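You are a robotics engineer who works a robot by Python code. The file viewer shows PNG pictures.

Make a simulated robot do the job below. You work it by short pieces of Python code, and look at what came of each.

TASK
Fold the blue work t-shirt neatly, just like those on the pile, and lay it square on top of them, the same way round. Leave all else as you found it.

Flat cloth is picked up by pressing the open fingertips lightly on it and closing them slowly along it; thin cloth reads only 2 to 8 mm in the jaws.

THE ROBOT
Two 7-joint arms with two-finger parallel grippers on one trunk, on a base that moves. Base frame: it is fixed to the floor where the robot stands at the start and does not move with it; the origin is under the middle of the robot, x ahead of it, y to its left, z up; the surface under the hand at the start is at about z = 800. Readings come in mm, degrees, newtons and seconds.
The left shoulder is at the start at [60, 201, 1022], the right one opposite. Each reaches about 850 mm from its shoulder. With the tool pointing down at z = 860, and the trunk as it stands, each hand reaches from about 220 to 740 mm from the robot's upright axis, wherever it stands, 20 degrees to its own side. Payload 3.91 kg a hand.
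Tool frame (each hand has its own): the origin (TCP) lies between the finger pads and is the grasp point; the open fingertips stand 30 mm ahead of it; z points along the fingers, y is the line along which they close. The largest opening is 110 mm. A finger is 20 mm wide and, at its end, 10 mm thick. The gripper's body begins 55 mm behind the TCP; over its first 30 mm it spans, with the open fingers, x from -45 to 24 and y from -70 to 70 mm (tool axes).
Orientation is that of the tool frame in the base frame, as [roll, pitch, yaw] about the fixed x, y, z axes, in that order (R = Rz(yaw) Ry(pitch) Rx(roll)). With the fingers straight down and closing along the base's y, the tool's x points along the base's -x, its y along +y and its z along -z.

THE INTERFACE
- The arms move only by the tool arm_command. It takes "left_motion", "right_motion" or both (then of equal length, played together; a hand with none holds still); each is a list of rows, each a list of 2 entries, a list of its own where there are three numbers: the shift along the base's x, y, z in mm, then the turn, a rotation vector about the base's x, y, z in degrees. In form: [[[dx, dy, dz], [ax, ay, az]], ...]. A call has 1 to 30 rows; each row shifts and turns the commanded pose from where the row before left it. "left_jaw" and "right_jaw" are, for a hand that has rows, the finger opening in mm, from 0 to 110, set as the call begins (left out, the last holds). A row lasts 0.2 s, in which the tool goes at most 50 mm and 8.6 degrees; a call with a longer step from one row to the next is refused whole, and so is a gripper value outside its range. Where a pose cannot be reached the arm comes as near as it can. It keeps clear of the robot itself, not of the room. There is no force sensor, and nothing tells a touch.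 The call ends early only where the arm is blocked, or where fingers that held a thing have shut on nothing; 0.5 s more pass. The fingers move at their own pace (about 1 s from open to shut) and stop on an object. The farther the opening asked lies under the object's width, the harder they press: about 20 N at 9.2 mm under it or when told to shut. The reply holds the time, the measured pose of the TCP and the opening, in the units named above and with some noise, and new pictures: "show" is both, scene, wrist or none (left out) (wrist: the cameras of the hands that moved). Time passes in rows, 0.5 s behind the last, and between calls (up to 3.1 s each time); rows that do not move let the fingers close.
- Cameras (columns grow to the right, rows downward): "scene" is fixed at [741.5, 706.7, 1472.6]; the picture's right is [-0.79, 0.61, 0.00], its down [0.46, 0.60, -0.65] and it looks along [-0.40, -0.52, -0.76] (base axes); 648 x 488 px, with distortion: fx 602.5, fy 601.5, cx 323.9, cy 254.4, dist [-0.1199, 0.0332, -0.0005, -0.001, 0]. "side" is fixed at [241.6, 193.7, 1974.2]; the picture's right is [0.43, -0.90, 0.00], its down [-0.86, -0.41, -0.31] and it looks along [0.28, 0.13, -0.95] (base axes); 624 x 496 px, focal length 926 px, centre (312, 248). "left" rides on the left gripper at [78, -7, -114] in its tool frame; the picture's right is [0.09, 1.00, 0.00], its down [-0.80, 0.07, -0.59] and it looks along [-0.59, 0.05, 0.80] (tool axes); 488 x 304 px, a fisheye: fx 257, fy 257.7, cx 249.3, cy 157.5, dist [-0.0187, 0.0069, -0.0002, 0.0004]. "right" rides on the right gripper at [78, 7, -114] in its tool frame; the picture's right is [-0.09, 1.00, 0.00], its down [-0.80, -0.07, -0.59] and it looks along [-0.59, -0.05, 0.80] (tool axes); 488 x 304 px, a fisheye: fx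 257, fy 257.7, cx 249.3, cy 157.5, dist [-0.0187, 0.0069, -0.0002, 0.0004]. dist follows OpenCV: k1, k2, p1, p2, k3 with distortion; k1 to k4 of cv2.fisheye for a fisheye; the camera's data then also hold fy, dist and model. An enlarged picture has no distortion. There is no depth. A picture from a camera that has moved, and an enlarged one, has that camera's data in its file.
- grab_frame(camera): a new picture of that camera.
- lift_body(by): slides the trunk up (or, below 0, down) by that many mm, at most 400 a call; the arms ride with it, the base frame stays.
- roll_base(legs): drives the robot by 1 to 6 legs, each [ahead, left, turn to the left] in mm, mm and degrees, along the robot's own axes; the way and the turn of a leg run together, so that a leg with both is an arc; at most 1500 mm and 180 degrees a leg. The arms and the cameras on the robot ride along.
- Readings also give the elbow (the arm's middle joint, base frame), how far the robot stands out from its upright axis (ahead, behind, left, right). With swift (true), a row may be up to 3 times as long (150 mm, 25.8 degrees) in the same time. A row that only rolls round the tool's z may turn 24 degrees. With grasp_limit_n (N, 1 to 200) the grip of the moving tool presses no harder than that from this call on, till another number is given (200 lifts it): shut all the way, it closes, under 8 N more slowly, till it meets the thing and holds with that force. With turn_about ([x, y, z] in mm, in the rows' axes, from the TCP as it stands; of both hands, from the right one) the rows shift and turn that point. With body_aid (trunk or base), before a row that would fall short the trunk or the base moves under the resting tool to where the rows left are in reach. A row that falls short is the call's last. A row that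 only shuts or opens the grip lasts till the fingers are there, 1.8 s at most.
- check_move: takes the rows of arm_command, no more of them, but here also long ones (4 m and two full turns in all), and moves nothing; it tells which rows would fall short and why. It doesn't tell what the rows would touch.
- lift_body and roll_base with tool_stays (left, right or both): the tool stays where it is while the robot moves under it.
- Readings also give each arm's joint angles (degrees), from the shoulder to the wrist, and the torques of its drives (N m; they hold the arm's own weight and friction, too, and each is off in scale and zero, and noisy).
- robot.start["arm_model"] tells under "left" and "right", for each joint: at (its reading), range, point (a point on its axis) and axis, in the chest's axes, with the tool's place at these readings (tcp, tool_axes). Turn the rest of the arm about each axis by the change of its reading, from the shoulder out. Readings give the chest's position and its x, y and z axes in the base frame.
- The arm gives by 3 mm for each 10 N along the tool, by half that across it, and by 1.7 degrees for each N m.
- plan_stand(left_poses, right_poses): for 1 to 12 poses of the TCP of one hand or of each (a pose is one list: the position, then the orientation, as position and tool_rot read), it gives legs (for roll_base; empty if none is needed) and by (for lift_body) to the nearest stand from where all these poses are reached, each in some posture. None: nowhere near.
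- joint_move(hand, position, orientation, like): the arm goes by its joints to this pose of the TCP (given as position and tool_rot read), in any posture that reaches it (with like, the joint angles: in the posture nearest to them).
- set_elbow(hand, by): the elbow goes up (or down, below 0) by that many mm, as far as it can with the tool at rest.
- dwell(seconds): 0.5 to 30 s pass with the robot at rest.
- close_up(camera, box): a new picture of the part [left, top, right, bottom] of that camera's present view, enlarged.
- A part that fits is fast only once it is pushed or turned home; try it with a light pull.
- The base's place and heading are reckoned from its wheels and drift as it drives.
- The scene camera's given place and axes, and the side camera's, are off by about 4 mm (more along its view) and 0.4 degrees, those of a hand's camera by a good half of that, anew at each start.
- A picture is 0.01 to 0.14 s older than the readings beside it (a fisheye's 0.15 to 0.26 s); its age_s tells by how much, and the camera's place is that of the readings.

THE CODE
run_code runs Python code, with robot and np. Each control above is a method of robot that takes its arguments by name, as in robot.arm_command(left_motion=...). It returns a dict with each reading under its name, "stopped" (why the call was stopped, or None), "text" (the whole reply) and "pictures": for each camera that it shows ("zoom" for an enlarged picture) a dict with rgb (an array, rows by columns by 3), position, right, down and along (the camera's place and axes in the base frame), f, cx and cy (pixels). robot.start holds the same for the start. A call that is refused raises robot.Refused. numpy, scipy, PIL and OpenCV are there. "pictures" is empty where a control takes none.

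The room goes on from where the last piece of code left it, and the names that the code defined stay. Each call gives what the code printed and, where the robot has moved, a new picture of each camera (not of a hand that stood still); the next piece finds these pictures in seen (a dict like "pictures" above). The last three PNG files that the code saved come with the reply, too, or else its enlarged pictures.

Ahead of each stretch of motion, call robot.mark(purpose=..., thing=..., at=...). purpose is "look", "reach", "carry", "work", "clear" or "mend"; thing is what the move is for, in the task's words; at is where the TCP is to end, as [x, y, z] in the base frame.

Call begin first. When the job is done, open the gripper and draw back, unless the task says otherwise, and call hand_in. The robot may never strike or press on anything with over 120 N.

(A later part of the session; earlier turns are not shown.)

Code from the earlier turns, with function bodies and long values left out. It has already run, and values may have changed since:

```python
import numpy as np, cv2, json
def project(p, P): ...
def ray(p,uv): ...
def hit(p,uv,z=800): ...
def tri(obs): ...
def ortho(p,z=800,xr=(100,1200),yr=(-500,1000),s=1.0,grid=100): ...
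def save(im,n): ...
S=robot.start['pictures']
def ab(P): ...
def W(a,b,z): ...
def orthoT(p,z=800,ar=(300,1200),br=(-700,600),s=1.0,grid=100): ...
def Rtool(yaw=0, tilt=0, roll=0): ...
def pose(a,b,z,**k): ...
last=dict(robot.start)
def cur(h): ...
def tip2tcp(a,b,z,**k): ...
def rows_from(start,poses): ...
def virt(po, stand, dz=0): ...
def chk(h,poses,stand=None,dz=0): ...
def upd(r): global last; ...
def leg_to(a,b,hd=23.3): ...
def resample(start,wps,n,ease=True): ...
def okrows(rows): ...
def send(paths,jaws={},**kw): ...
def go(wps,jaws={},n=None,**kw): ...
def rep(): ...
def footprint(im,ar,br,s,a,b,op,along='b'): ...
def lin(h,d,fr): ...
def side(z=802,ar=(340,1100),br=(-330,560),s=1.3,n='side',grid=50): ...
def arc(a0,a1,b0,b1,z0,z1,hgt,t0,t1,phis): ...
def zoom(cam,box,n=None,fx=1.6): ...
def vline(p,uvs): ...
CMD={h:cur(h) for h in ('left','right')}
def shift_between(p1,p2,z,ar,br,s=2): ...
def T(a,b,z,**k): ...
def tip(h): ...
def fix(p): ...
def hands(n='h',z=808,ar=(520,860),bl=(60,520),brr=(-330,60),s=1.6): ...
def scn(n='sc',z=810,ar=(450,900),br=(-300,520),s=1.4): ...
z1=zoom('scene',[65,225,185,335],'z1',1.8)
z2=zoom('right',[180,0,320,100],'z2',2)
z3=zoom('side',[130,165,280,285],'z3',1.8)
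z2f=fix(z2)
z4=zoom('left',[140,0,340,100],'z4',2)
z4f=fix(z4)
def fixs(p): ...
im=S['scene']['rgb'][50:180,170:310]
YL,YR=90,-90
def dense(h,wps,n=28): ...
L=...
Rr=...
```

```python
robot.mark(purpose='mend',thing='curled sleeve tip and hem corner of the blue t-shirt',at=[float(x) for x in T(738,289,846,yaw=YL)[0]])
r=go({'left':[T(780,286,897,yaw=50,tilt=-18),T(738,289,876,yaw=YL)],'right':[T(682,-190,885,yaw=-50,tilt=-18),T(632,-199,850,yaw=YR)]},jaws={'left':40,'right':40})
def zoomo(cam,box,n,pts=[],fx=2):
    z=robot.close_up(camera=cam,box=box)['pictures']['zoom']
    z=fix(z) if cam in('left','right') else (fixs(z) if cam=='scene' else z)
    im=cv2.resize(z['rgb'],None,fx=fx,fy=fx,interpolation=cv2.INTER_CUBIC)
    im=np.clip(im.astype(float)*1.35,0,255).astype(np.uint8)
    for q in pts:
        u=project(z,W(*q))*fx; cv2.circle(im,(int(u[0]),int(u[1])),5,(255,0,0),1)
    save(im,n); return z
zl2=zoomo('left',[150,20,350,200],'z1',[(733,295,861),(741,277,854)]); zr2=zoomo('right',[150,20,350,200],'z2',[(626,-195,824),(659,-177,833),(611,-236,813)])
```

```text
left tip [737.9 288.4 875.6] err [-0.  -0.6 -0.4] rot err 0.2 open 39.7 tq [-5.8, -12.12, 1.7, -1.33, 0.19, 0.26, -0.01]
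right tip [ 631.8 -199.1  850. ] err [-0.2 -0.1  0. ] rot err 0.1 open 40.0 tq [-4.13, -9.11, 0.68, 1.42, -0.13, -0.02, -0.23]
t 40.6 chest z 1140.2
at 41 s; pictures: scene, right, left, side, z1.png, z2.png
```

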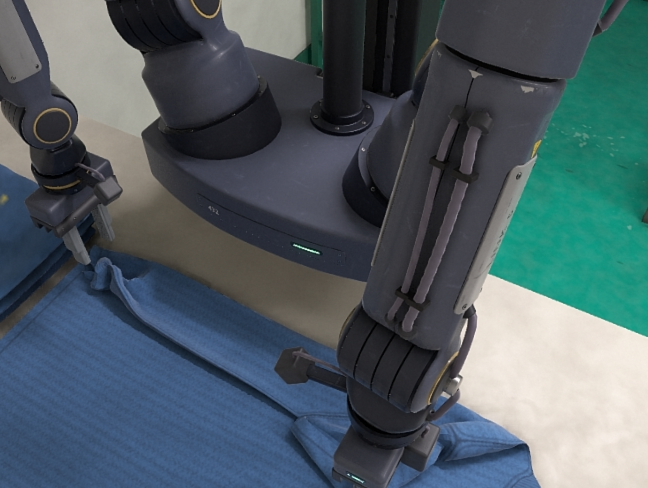

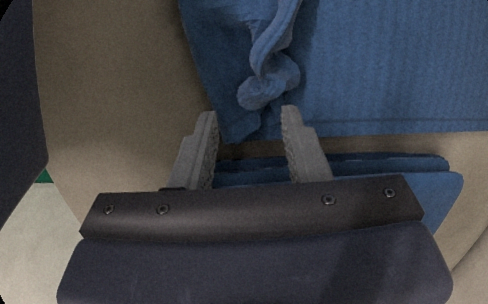

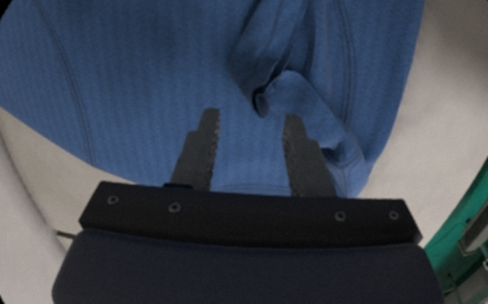

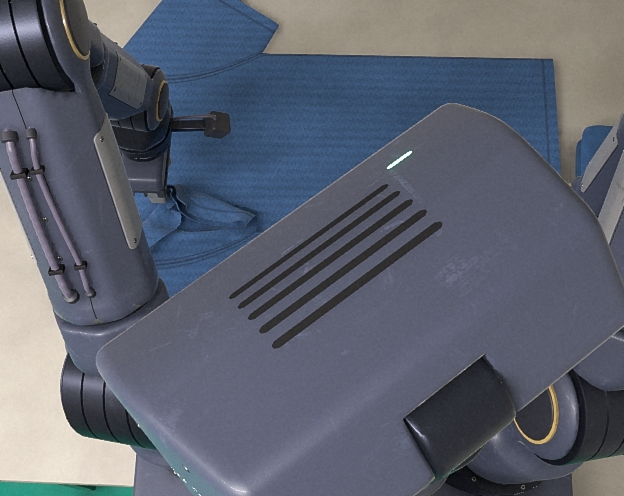

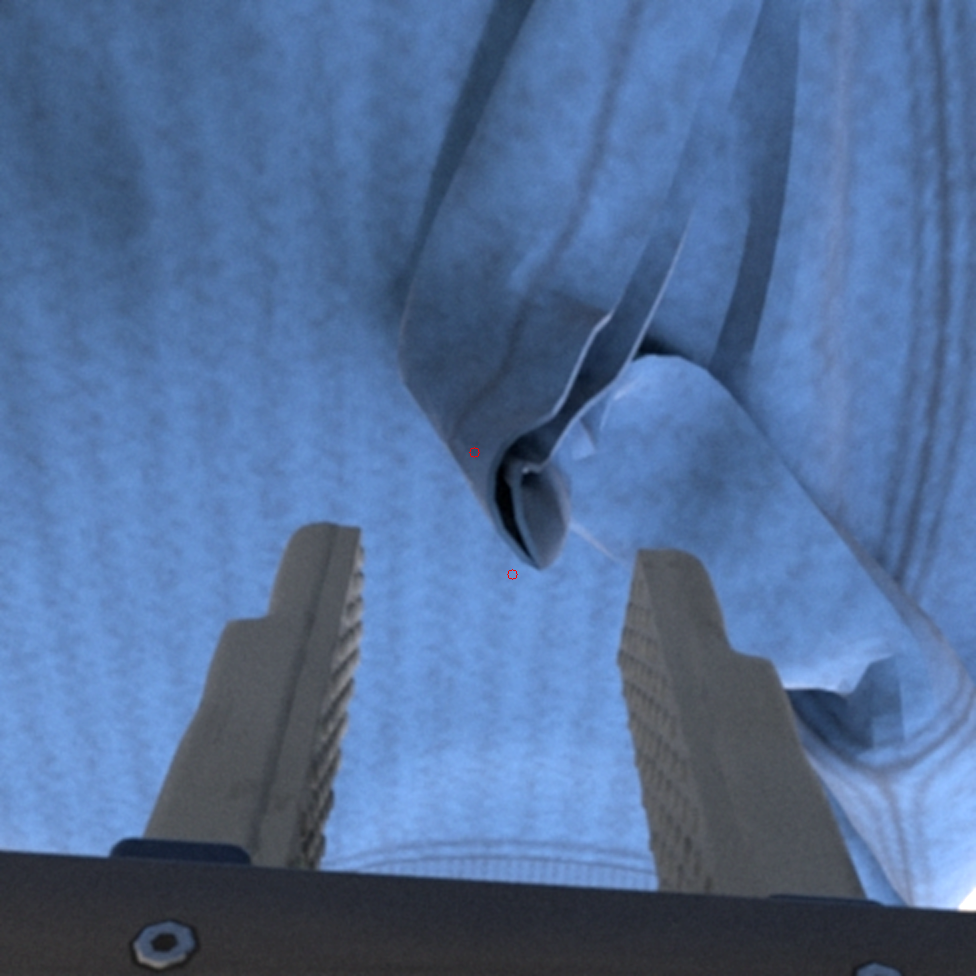

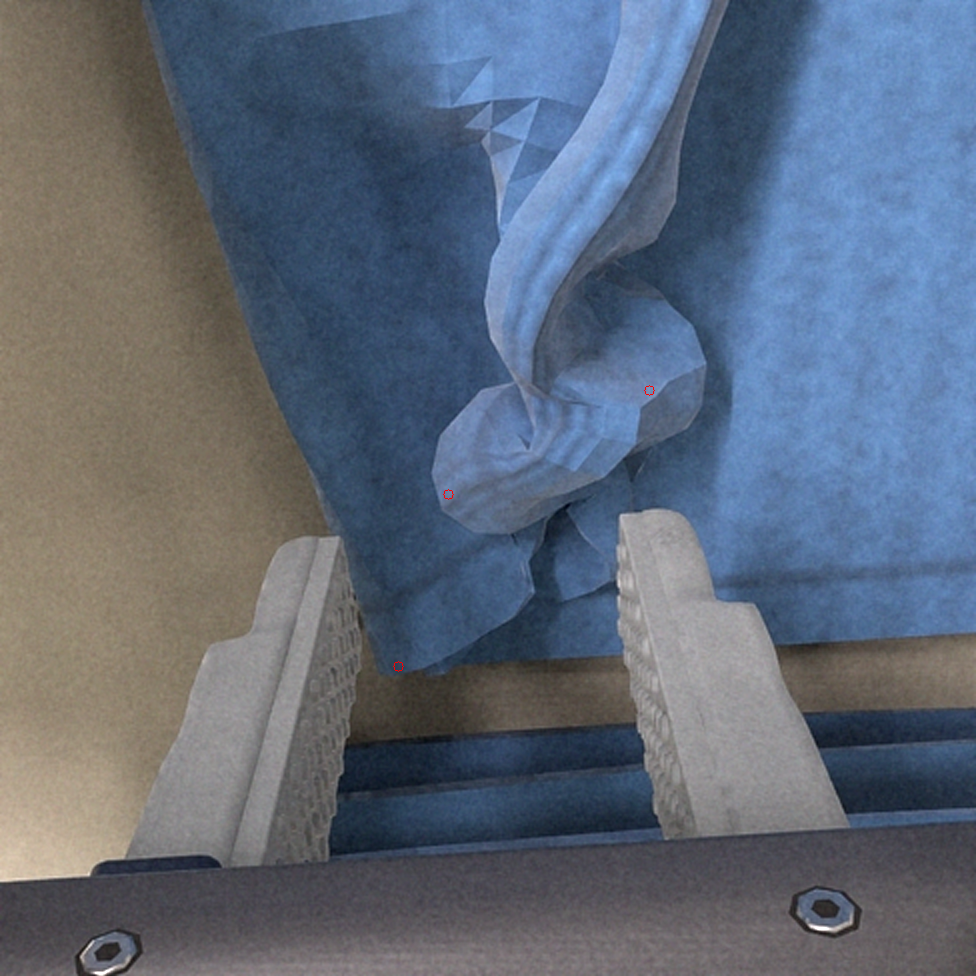

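```python
for nm,o in [('tip',[(z4f,(637,400)),(zl2,(541,568))]),('pouch',[(z4f,(545,637)),(zl2,(404,380))]),('cuff',[(z4f,(535,455)),(zl2,(500,460))]),
  ('pleat',[(z2f,(472,488)),(zr2,(640,408))]),('pouch',[(z2f,(483,636)),(zr2,(704,367))]),('corner',[(z2f,(345,343)),(zr2,(440,505))]),('corner2',[(z2f,(315,400)),(zr2,(510,533))]),('crease',[(z2f,(112,330)),(zr2,(385,674))]),('side top',[(z2f,(562,330)),(zr2,(488,290))])]:
    X,res=tri([(p,np.array(u)/2) for p,u in o]); print(nm,ab(X),res)
```

```text
tip [728.4 294.5 856.8] [array([ 2. , -1.6]), array([-1. , -2.6])]
pouch [755.4 280.9 808. ] [array([ 1.2, -0.7]), array([-0.6, -1.7])]
cuff [737.9 276.3 851.7] [array([ 5.4, -3.7]), array([-3.1, -7.4])]
pleat [ 657.7 -178.   834.6] [array([-3. , -1.4]), array([ 1.1, -3.2])]
pouch [ 670.7 -178.6  815.9] [array([-3.7, -1.5]), array([ 1.4, -3.8])]
corner [ 624.5 -196.2  824.8] [array([-0.8, -0.5]), array([ 0.3, -0.9])]
corner2 [ 636.1 -201.   827.8] [array([-0.9, -0.6]), array([ 0.3, -0.9])]
crease [ 608.3 -237.   813.2] [array([-1.2, -1. ]), array([ 0.4, -1.2])]
side top [ 635.3 -161.   835.3] [array([4.2, 1.7]), array([-1.2,  4.9])]
at 41 s; pictures: none, as the robot has not moved
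```

```python
r=go({'left':[T(732,289,860,yaw=YL),T(731,289,844,yaw=YL)],'right':[T(634,-199,835,yaw=YR),T(634,-199,817,yaw=YR)]},n=3)
fr=[0,0.3,0.6,1,1,1]
r=send({'left':lin('left',(1,0,0),fr),'right':lin('right',(7,0,0),fr)},jaws={'left':0,'right':0},grasp_limit_n=12)
zl2=zoomo('left',[150,20,350,200],'z1'); zr2=zoomo('right',[150,20,350,200],'z2'); zs=zoomo('scene',[50,215,170,325],'z3',fx=1.5)
```

```text
left tip [731.7 288.2 842.6] err [ 0.8 -0.8 -1.4] rot err 0.2 open 39.7 tq [-5.0, -12.06, 1.58, -1.21, 0.18, 0.22, -0.08]
right tip [ 633.1 -198.2  817. ] err [-0.9  0.8  0. ] rot err 0.0 open 40.0 tq [-4.25, -10.2, 0.35, 2.39, -0.14, -0.12, -0.22]
t 42.3 chest z 1140.2
left tip [732.5 288.2 843.3] err [ 0.6 -0.8 -0.7] rot err 0.3 open 3.2 tq [-5.44, -12.46, 1.28, -0.79, 0.07, 0.11, -0.08]
right tip [ 640.8 -199.   817.3] err [-0.2 -0.1  0.3] rot err 0.3 open 2.6 tq [-4.2, -10.25, 1.1, 2.14, -0.13, -0.2, -0.14]
t 45.3 chest z 1140.2
at 45 s; pictures: scene, right, left, side, z1.png, z2.png, z3.png
```

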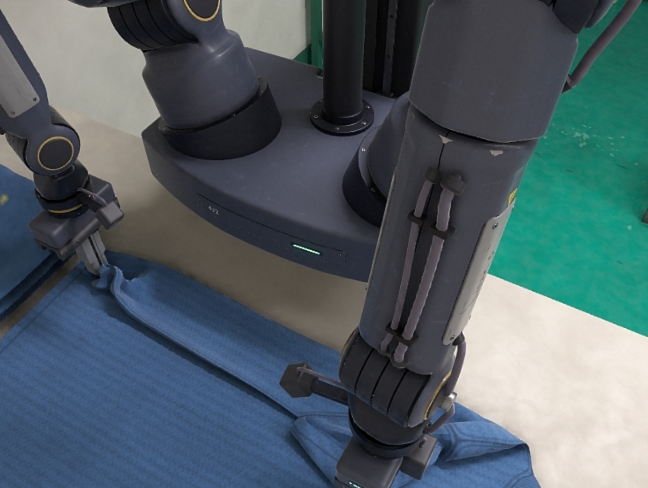

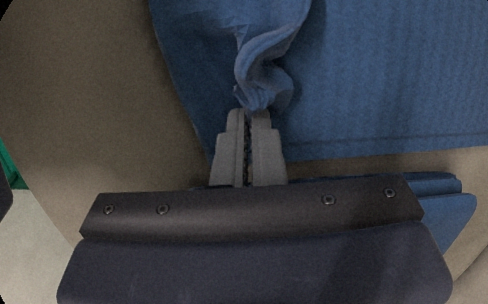

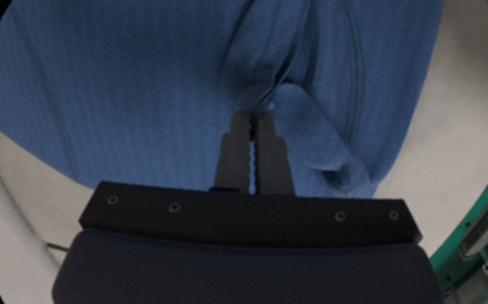

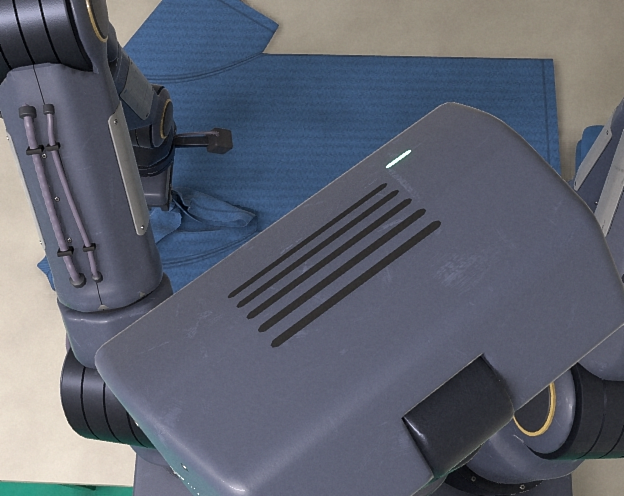

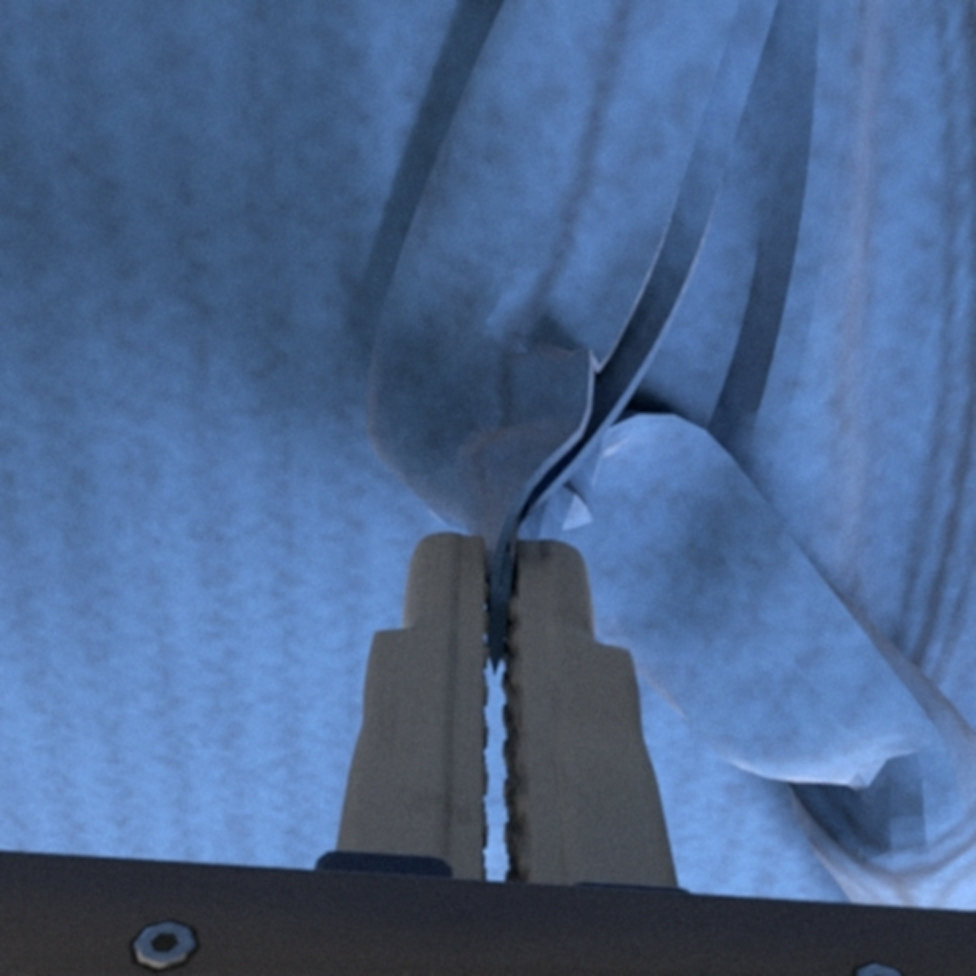

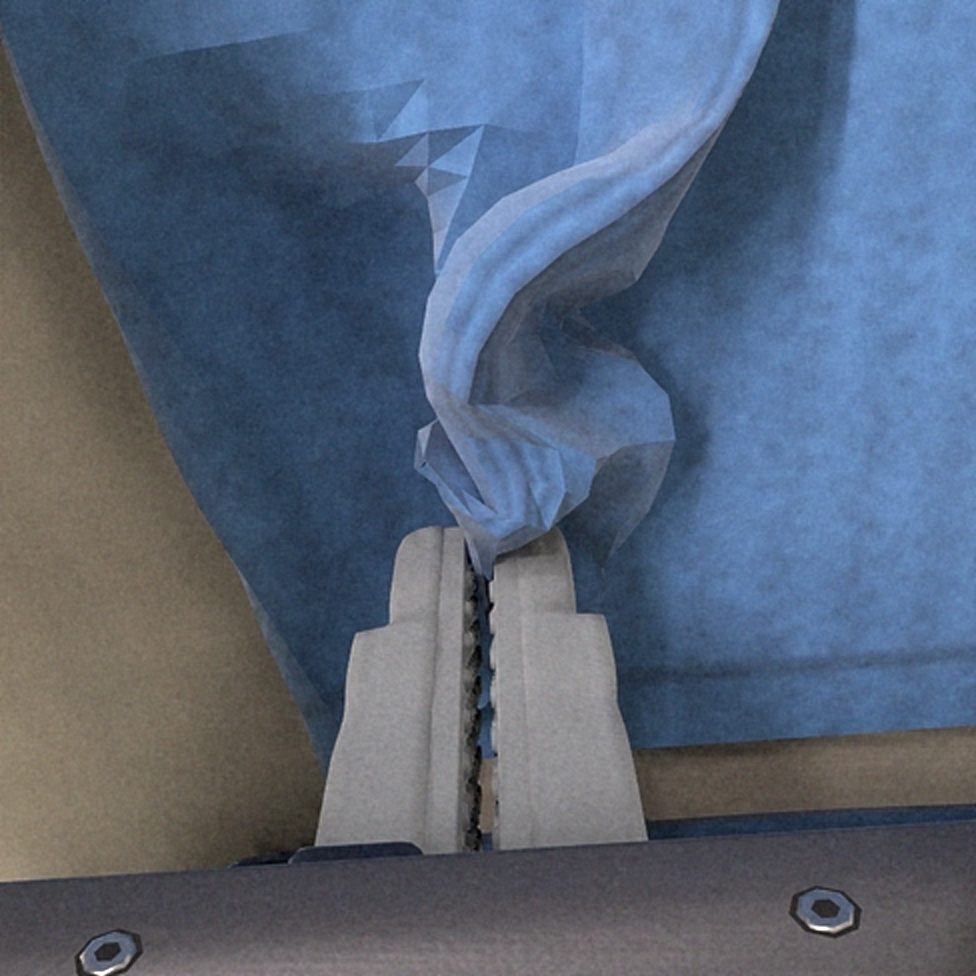

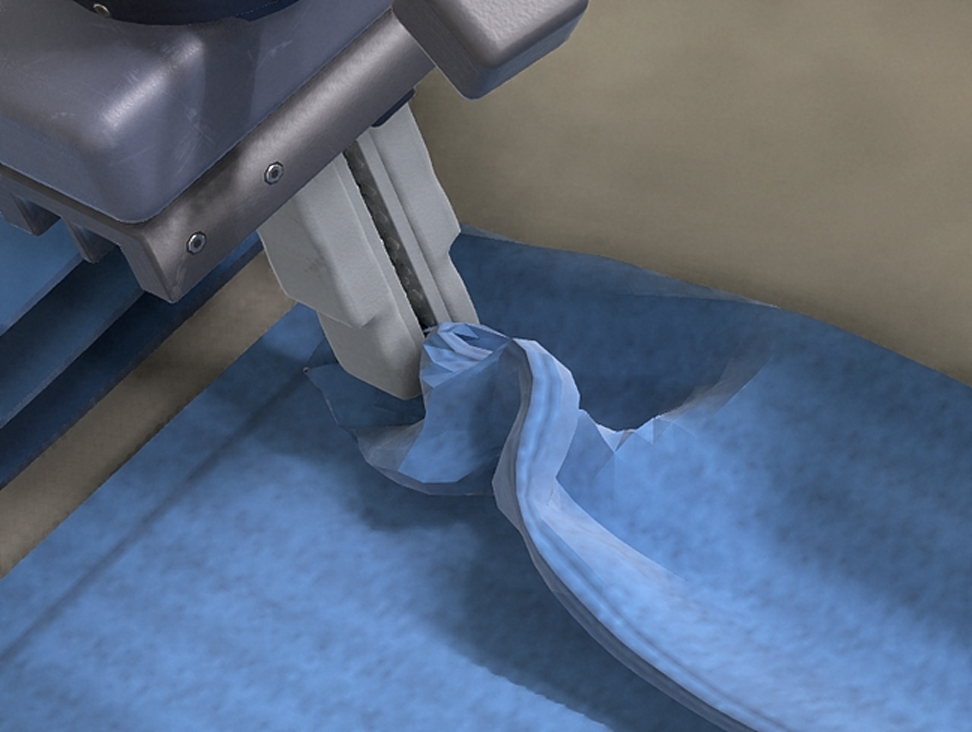

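```python
wl=[T(732,293,920,yaw=YL,tilt=-12),T(722,298,992,yaw=YL,tilt=-25)]
wr=[T(636,-216,865,yaw=YR,tilt=-15),T(622,-230,908,yaw=YR,tilt=-30)]
r=go({'left':wl,'right':wr},n=7,grasp_limit_n=20)
zs=zoomo('scene',[20,200,620,488],'z1',fx=1.8); zl2=zoomo('left',[100,0,420,200],'z2',fx=1.8); zr2=zoomo('right',[120,0,400,200],'z3',fx=1.8)
```

```text
left tip [723.  297.  991.1] err [ 1.  -1.  -0.9] rot err 0.1 open 2.9 tq [-5.25, -11.8, 2.35, -2.6, 0.1, 0.71, -0.14]
right tip [ 621.9 -229.6  908. ] err [-0.1  0.4  0. ] rot err 0.3 open 2.3 tq [-4.66, -9.81, 0.09, -0.19, -0.25, 0.32, -0.2]
t 47.3 chest z 1139.8
at 48 s; pictures: scene, right, left, side, z1.png, z2.png, z3.png
```

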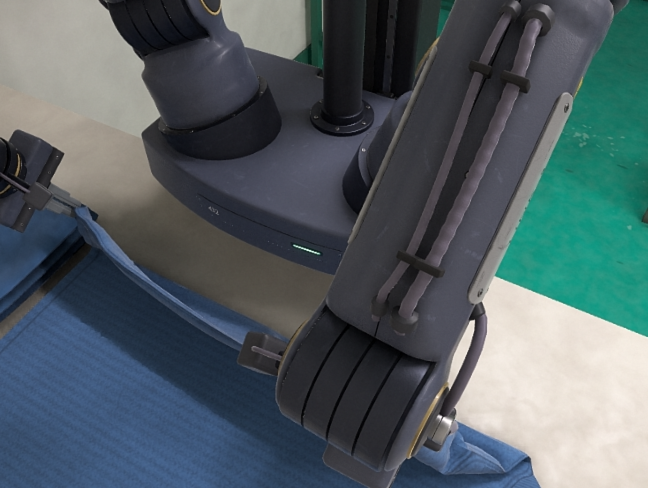

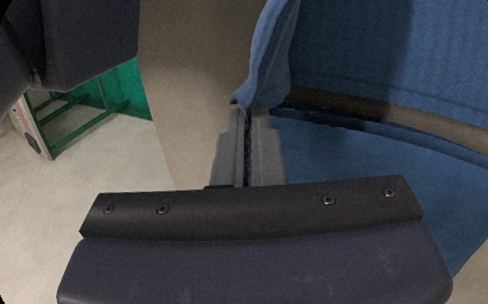

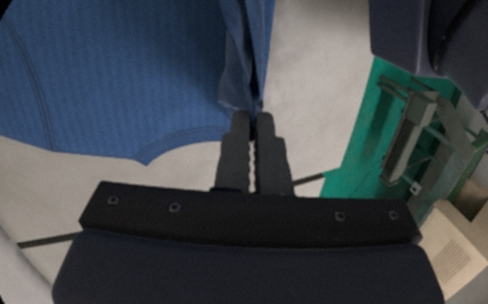

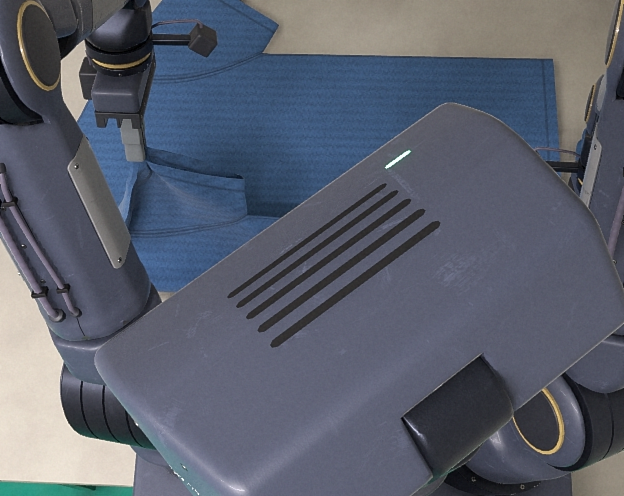

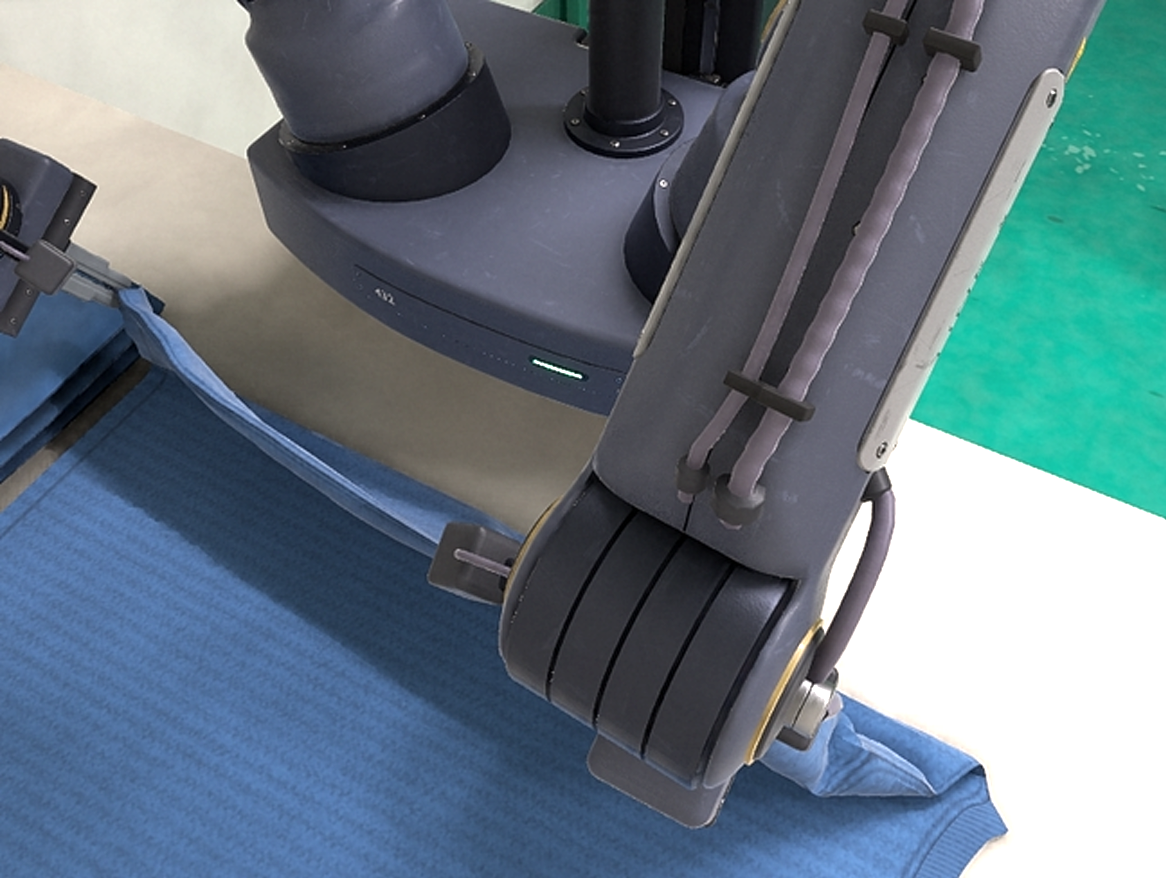

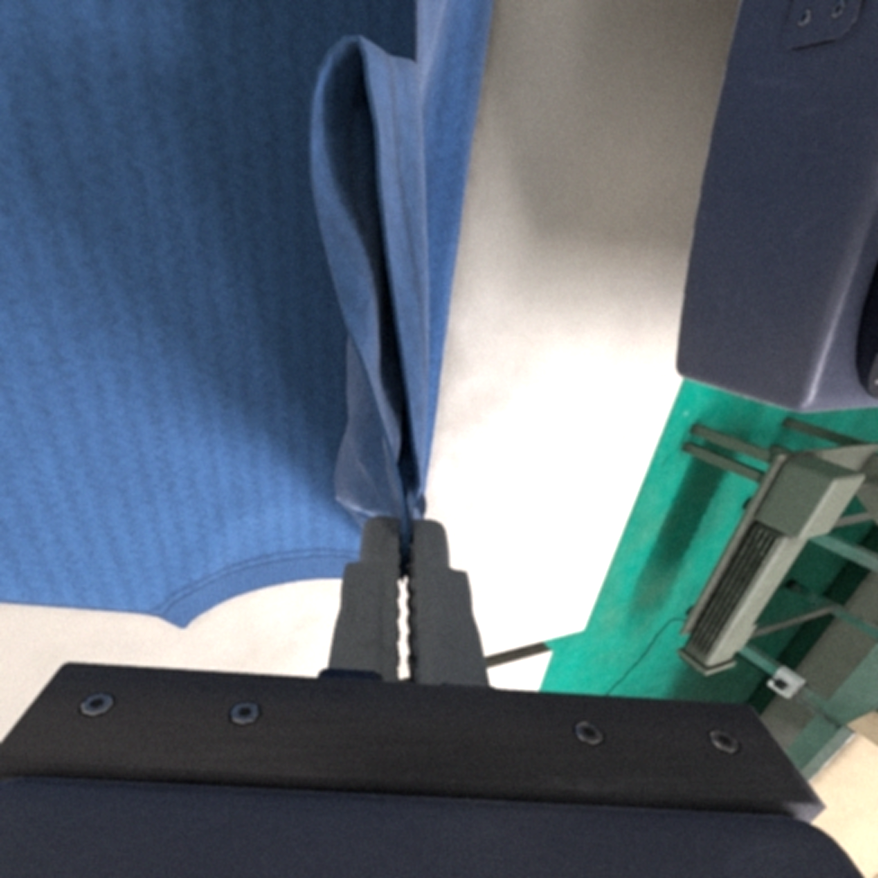

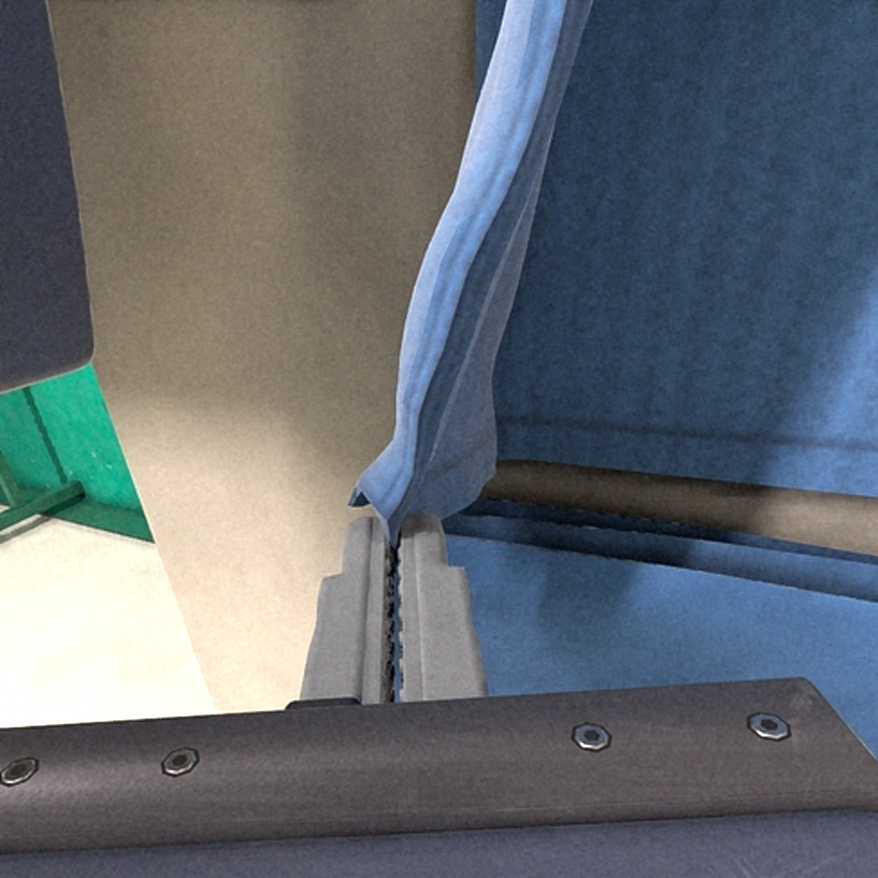

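```python
wl=[T(712,290,1012,yaw=YL,tilt=-27),T(700,285,1024,yaw=YL,tilt=-28)]
wr=[T(610,-231,921,yaw=YR,tilt=-35),T(580,-231,900,yaw=YR,tilt=-40)]
r=go({'left':wl,'right':wr},n=4)
zs=zoomo('scene',[400,380,560,488],'z1',fx=1.5); zr2=zoomo('scene',[40,170,320,360],'z2',fx=1.8); z3=zoomo('side',[60,110,300,300],'z3',fx=1.6)
```

```text
left tip [ 700.7  283.8 1023.5] err [ 0.7 -1.2 -0.5] rot err 0.1 open 2.9 tq [-4.86, -10.16, 2.3, -3.33, 0.26, 0.97, -0.14]
right tip [ 579.1 -231.1  900. ] err [-0.9 -0.2  0. ] rot err 0.1 open 2.3 tq [-4.28, -10.02, -0.61, 0.43, -0.21, 0.49, -0.26]
t 49.3 chest z 1139.8
at 50 s; pictures: scene, right, left, side, z1.png, z2.png, z3.png
```

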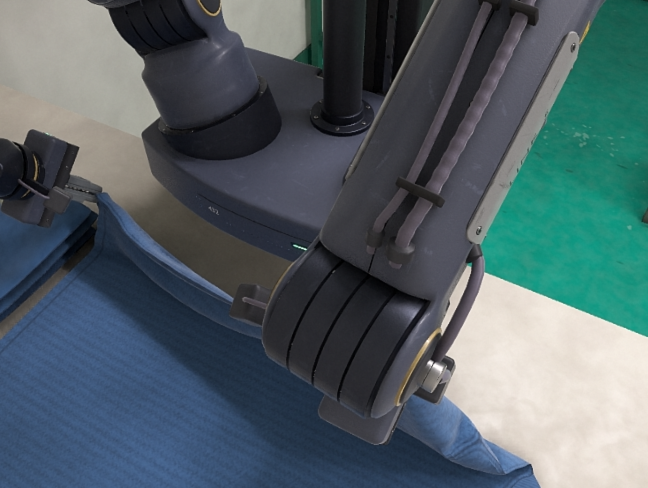

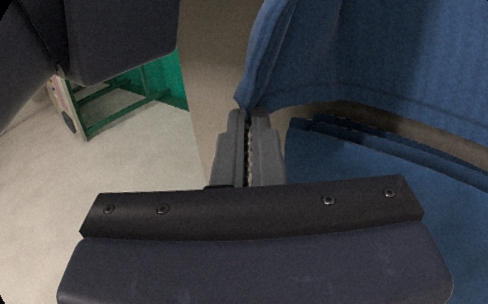

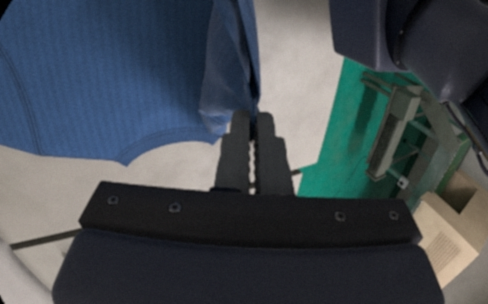

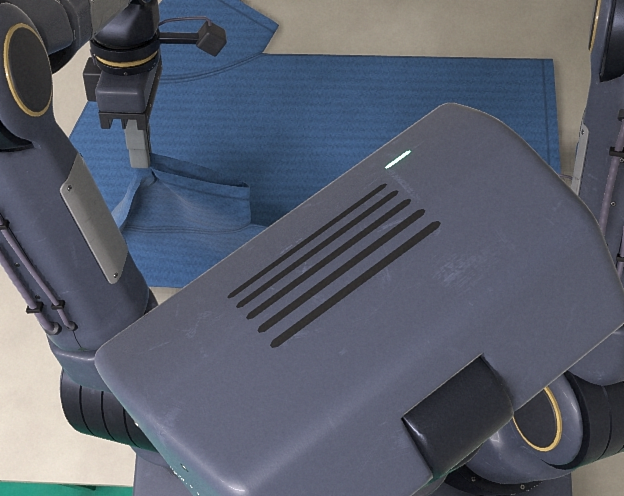

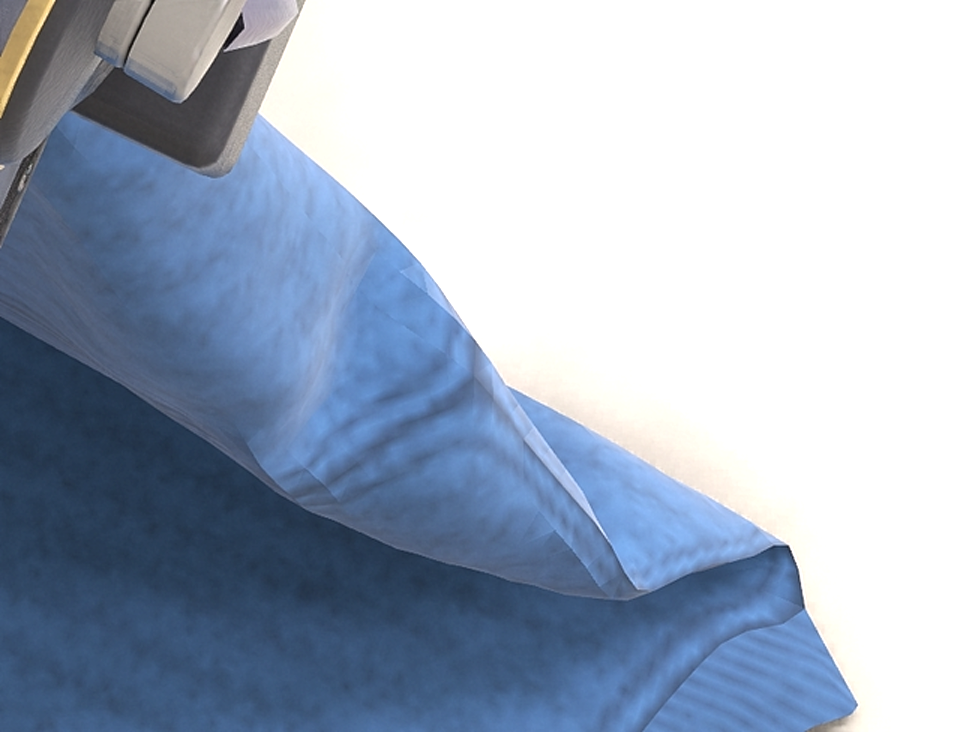

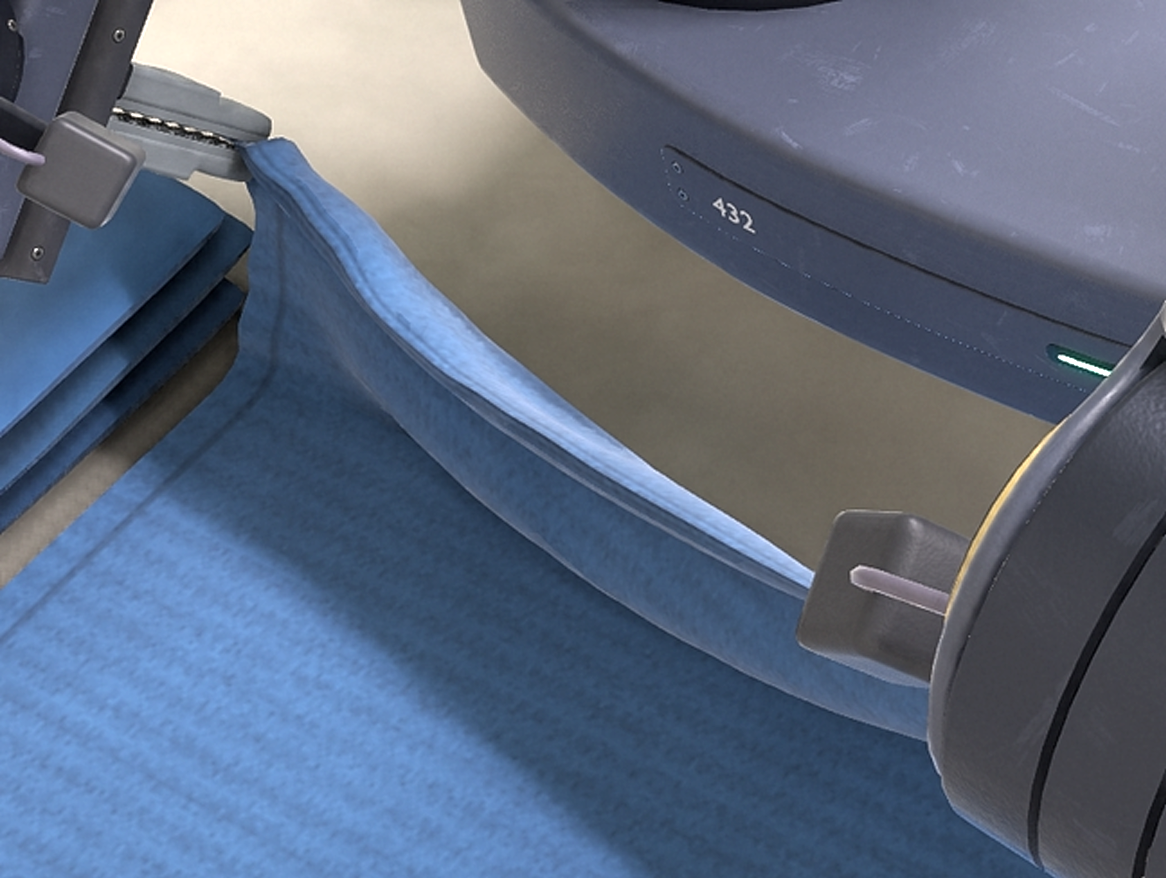

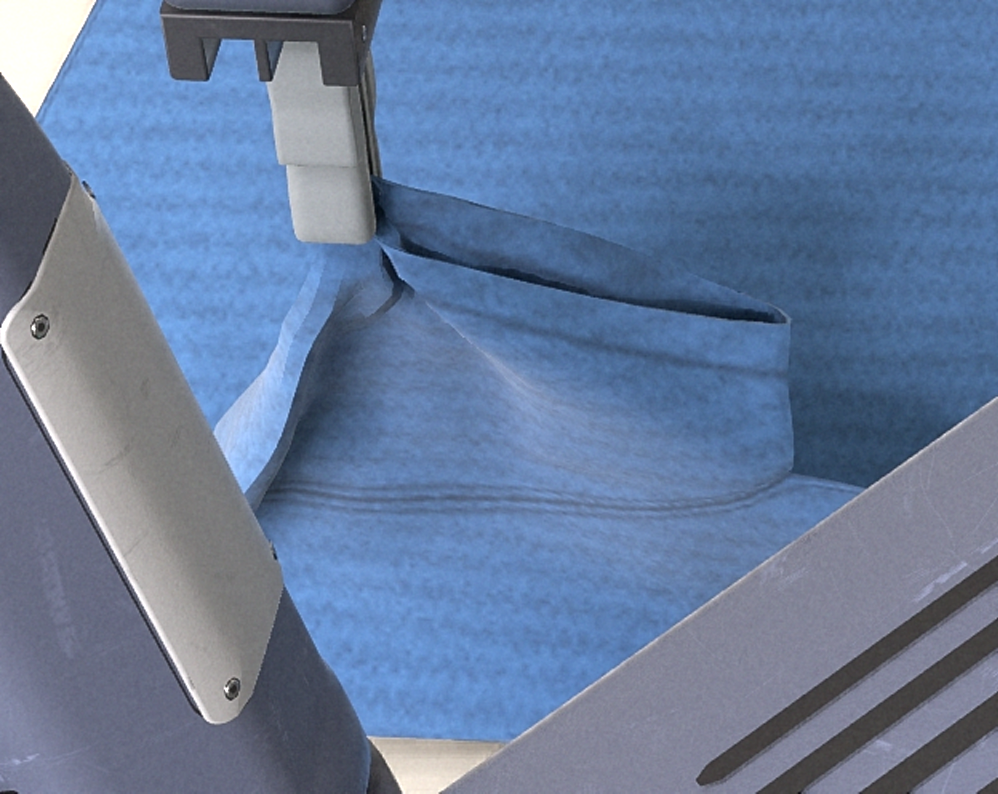

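```python
print(ab(hit(z3,np.array([[380,738],[480,741]])/1.6,812)), ab(hit(zs,np.array([[787,546],[803,610],[857,707]])/1.5,806)))
for e in (535,548,560):
    wl=[T(630,286,1036,yaw=YL,tilt=-35),T(585,286,1018,yaw=YL,tilt=-42),T(e,286,995,yaw=YL,tilt=-48)]
    print(e,chk('left',dense('left',wl,14)))
```

```text
[[615.8 305.2 812. ]
 [616.1 273.8 812. ]] [[622.  433.7 806. ]
 [632.8 439.8 806. ]
 [645.8 453.8 806. ]]
535 every row is in reach
548 every row is in reach
560 every row is in reach
at 51 s; pictures: scene, side
```

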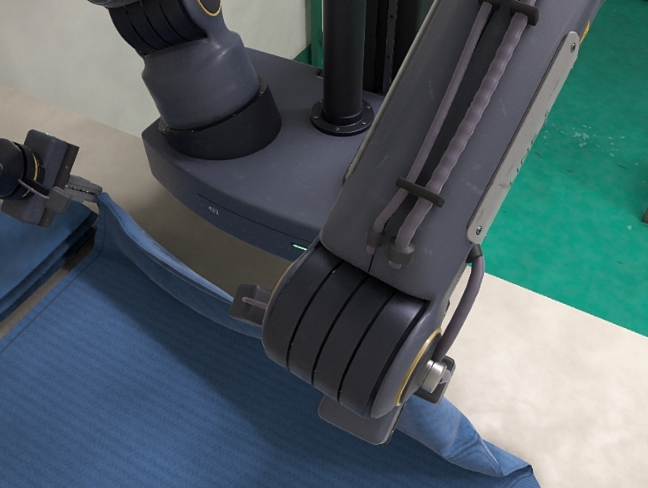

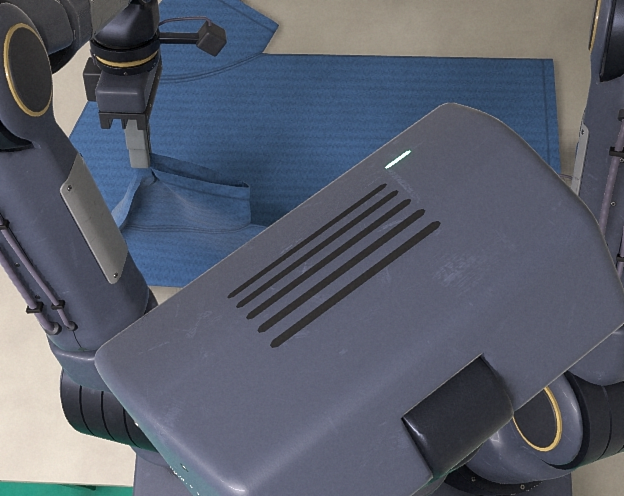

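```python
wl=[T(630,286,1036,yaw=YL,tilt=-35),T(585,286,1019,yaw=YL,tilt=-42),T(540,286,996,yaw=YL,tilt=-48)]
wr=[T(572,-231,893,yaw=YR,tilt=-42)]
r=go({'left':wl,'right':wr},n=7)
zs=zoomo('scene',[400,320,600,488],'z1',fx=1.5); scn(z=802)
```

```text
left tip [541.6 285.  995.3] err [ 1.5 -1.  -0.6] rot err 0.3 open 2.9 tq [-4.99, -9.17, 1.74, -0.52, 0.18, 1.39, -0.04]
right tip [ 571.1 -230.9  893.2] err [-0.9  0.   0.2] rot err 0.2 open 2.3 tq [-4.09, -11.14, -0.47, 0.7, -0.28, 0.63, -0.21]
t 52.5 chest z 1139.8
at 53 s; pictures: scene, right, left, side, z1.png, sc.png
```

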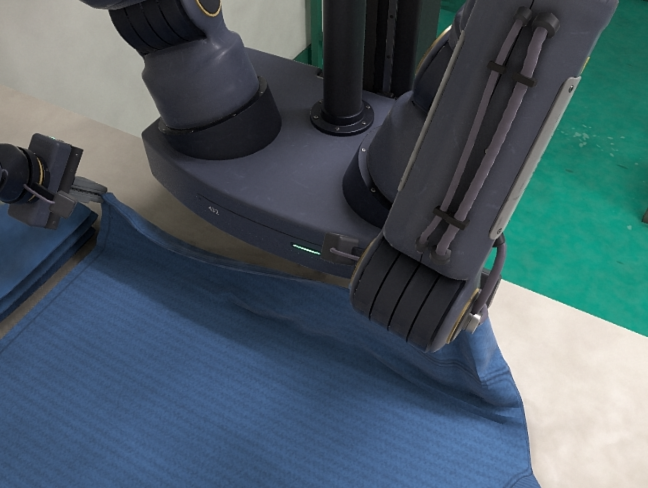

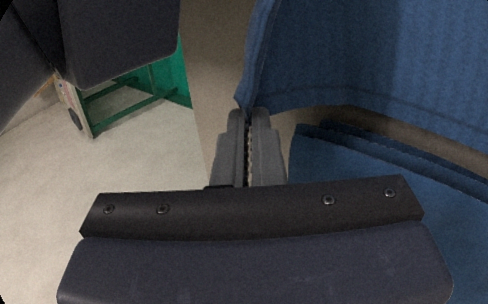

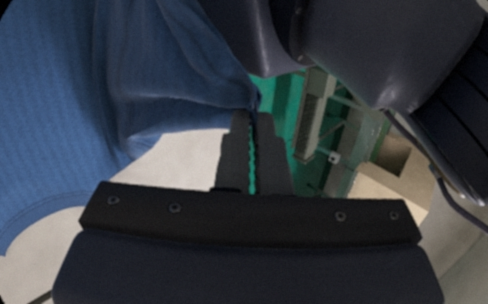

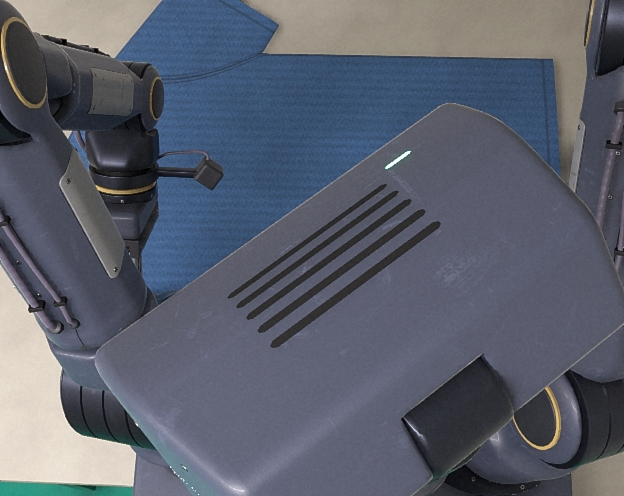

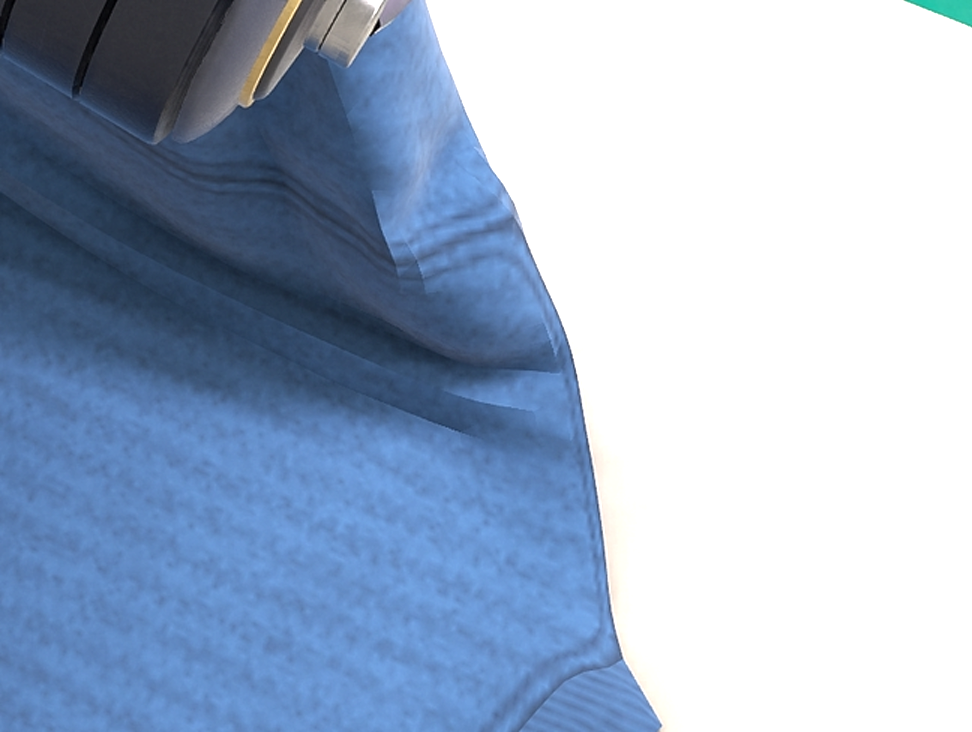

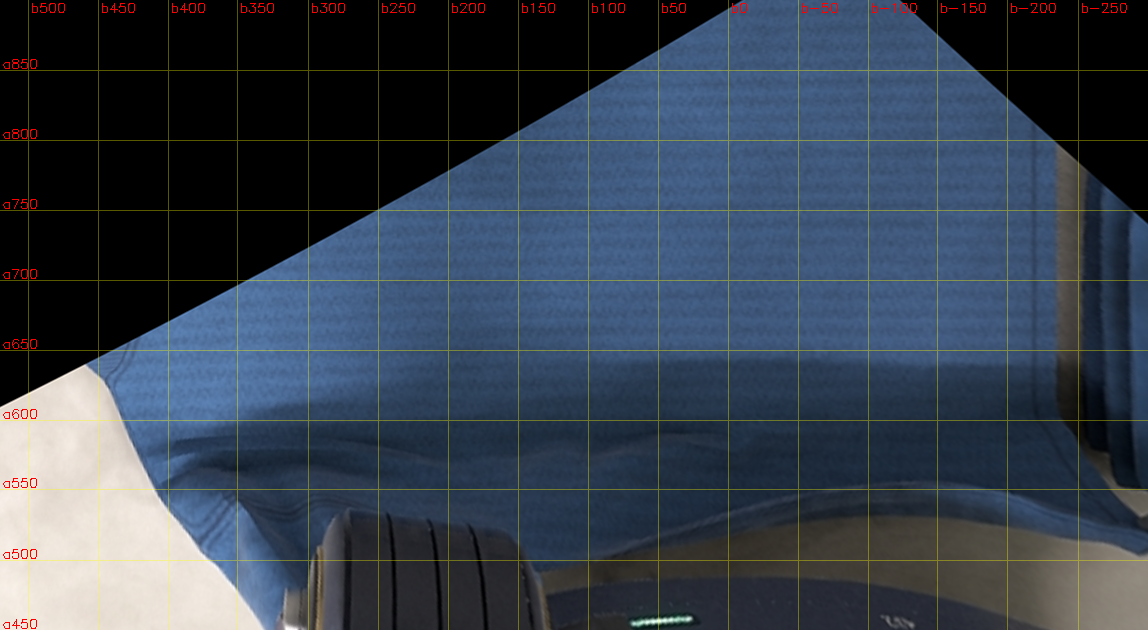

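```python
PL=[T(a,286,z,yaw=YL,tilt=t) for a,z,t in [(552,1002,-48),(575,1010,-48),(603,1004,-48),(632,982,-48),(660,958,-49),(687,934,-50),(712,911,-50),(737,887,-50),(761,864,-50),(782,843,-50),(795,830,-50),(800,826,-50)]]
PR=[T(a,-229,z,yaw=YR,tilt=t) for a,z,t in [(576,896,-42),(586,900,-42),(604,892,-42),(627,874,-42),(650,855,-42),(670,838,-42),(683,827,-42),(688,823,-42),(688,823,-42),(688,823,-42),(688,823,-42),(688,823,-42)]]
print(robot.check_move(left_motion=rows_from(CMD['left'],PL),right_motion=rows_from(CMD['right'],PR))['text'])
robot.mark(purpose='work',thing='fold the near side and sleeve of the blue t-shirt inward',at=[float(x) for x in PL[-1][0]])
r=send({'left':PL,'right':PR})
hands(); scn(); z3=zoomo('side',[30,110,300,320],'z3',fx=1.6)
```

```text
every row is in reach
left tip [800.4 285.  824.9] err [ 0.5 -1.1 -1.2] rot err 0.2 open 2.9 tq [-9.43, -21.43, 1.33, -2.2, 0.04, 1.13, -0.05]
right tip [ 687.1 -228.9  822.7] err [-1.   0.  -0.3] rot err 0.2 open 2.3 tq [-5.54, -15.06, -0.95, -0.21, -0.31, 0.7, -0.21]
t 55.9 chest z 1140.7
at 56 s; pictures: scene, right, left, side, h.png, sc.png, z3.png
```

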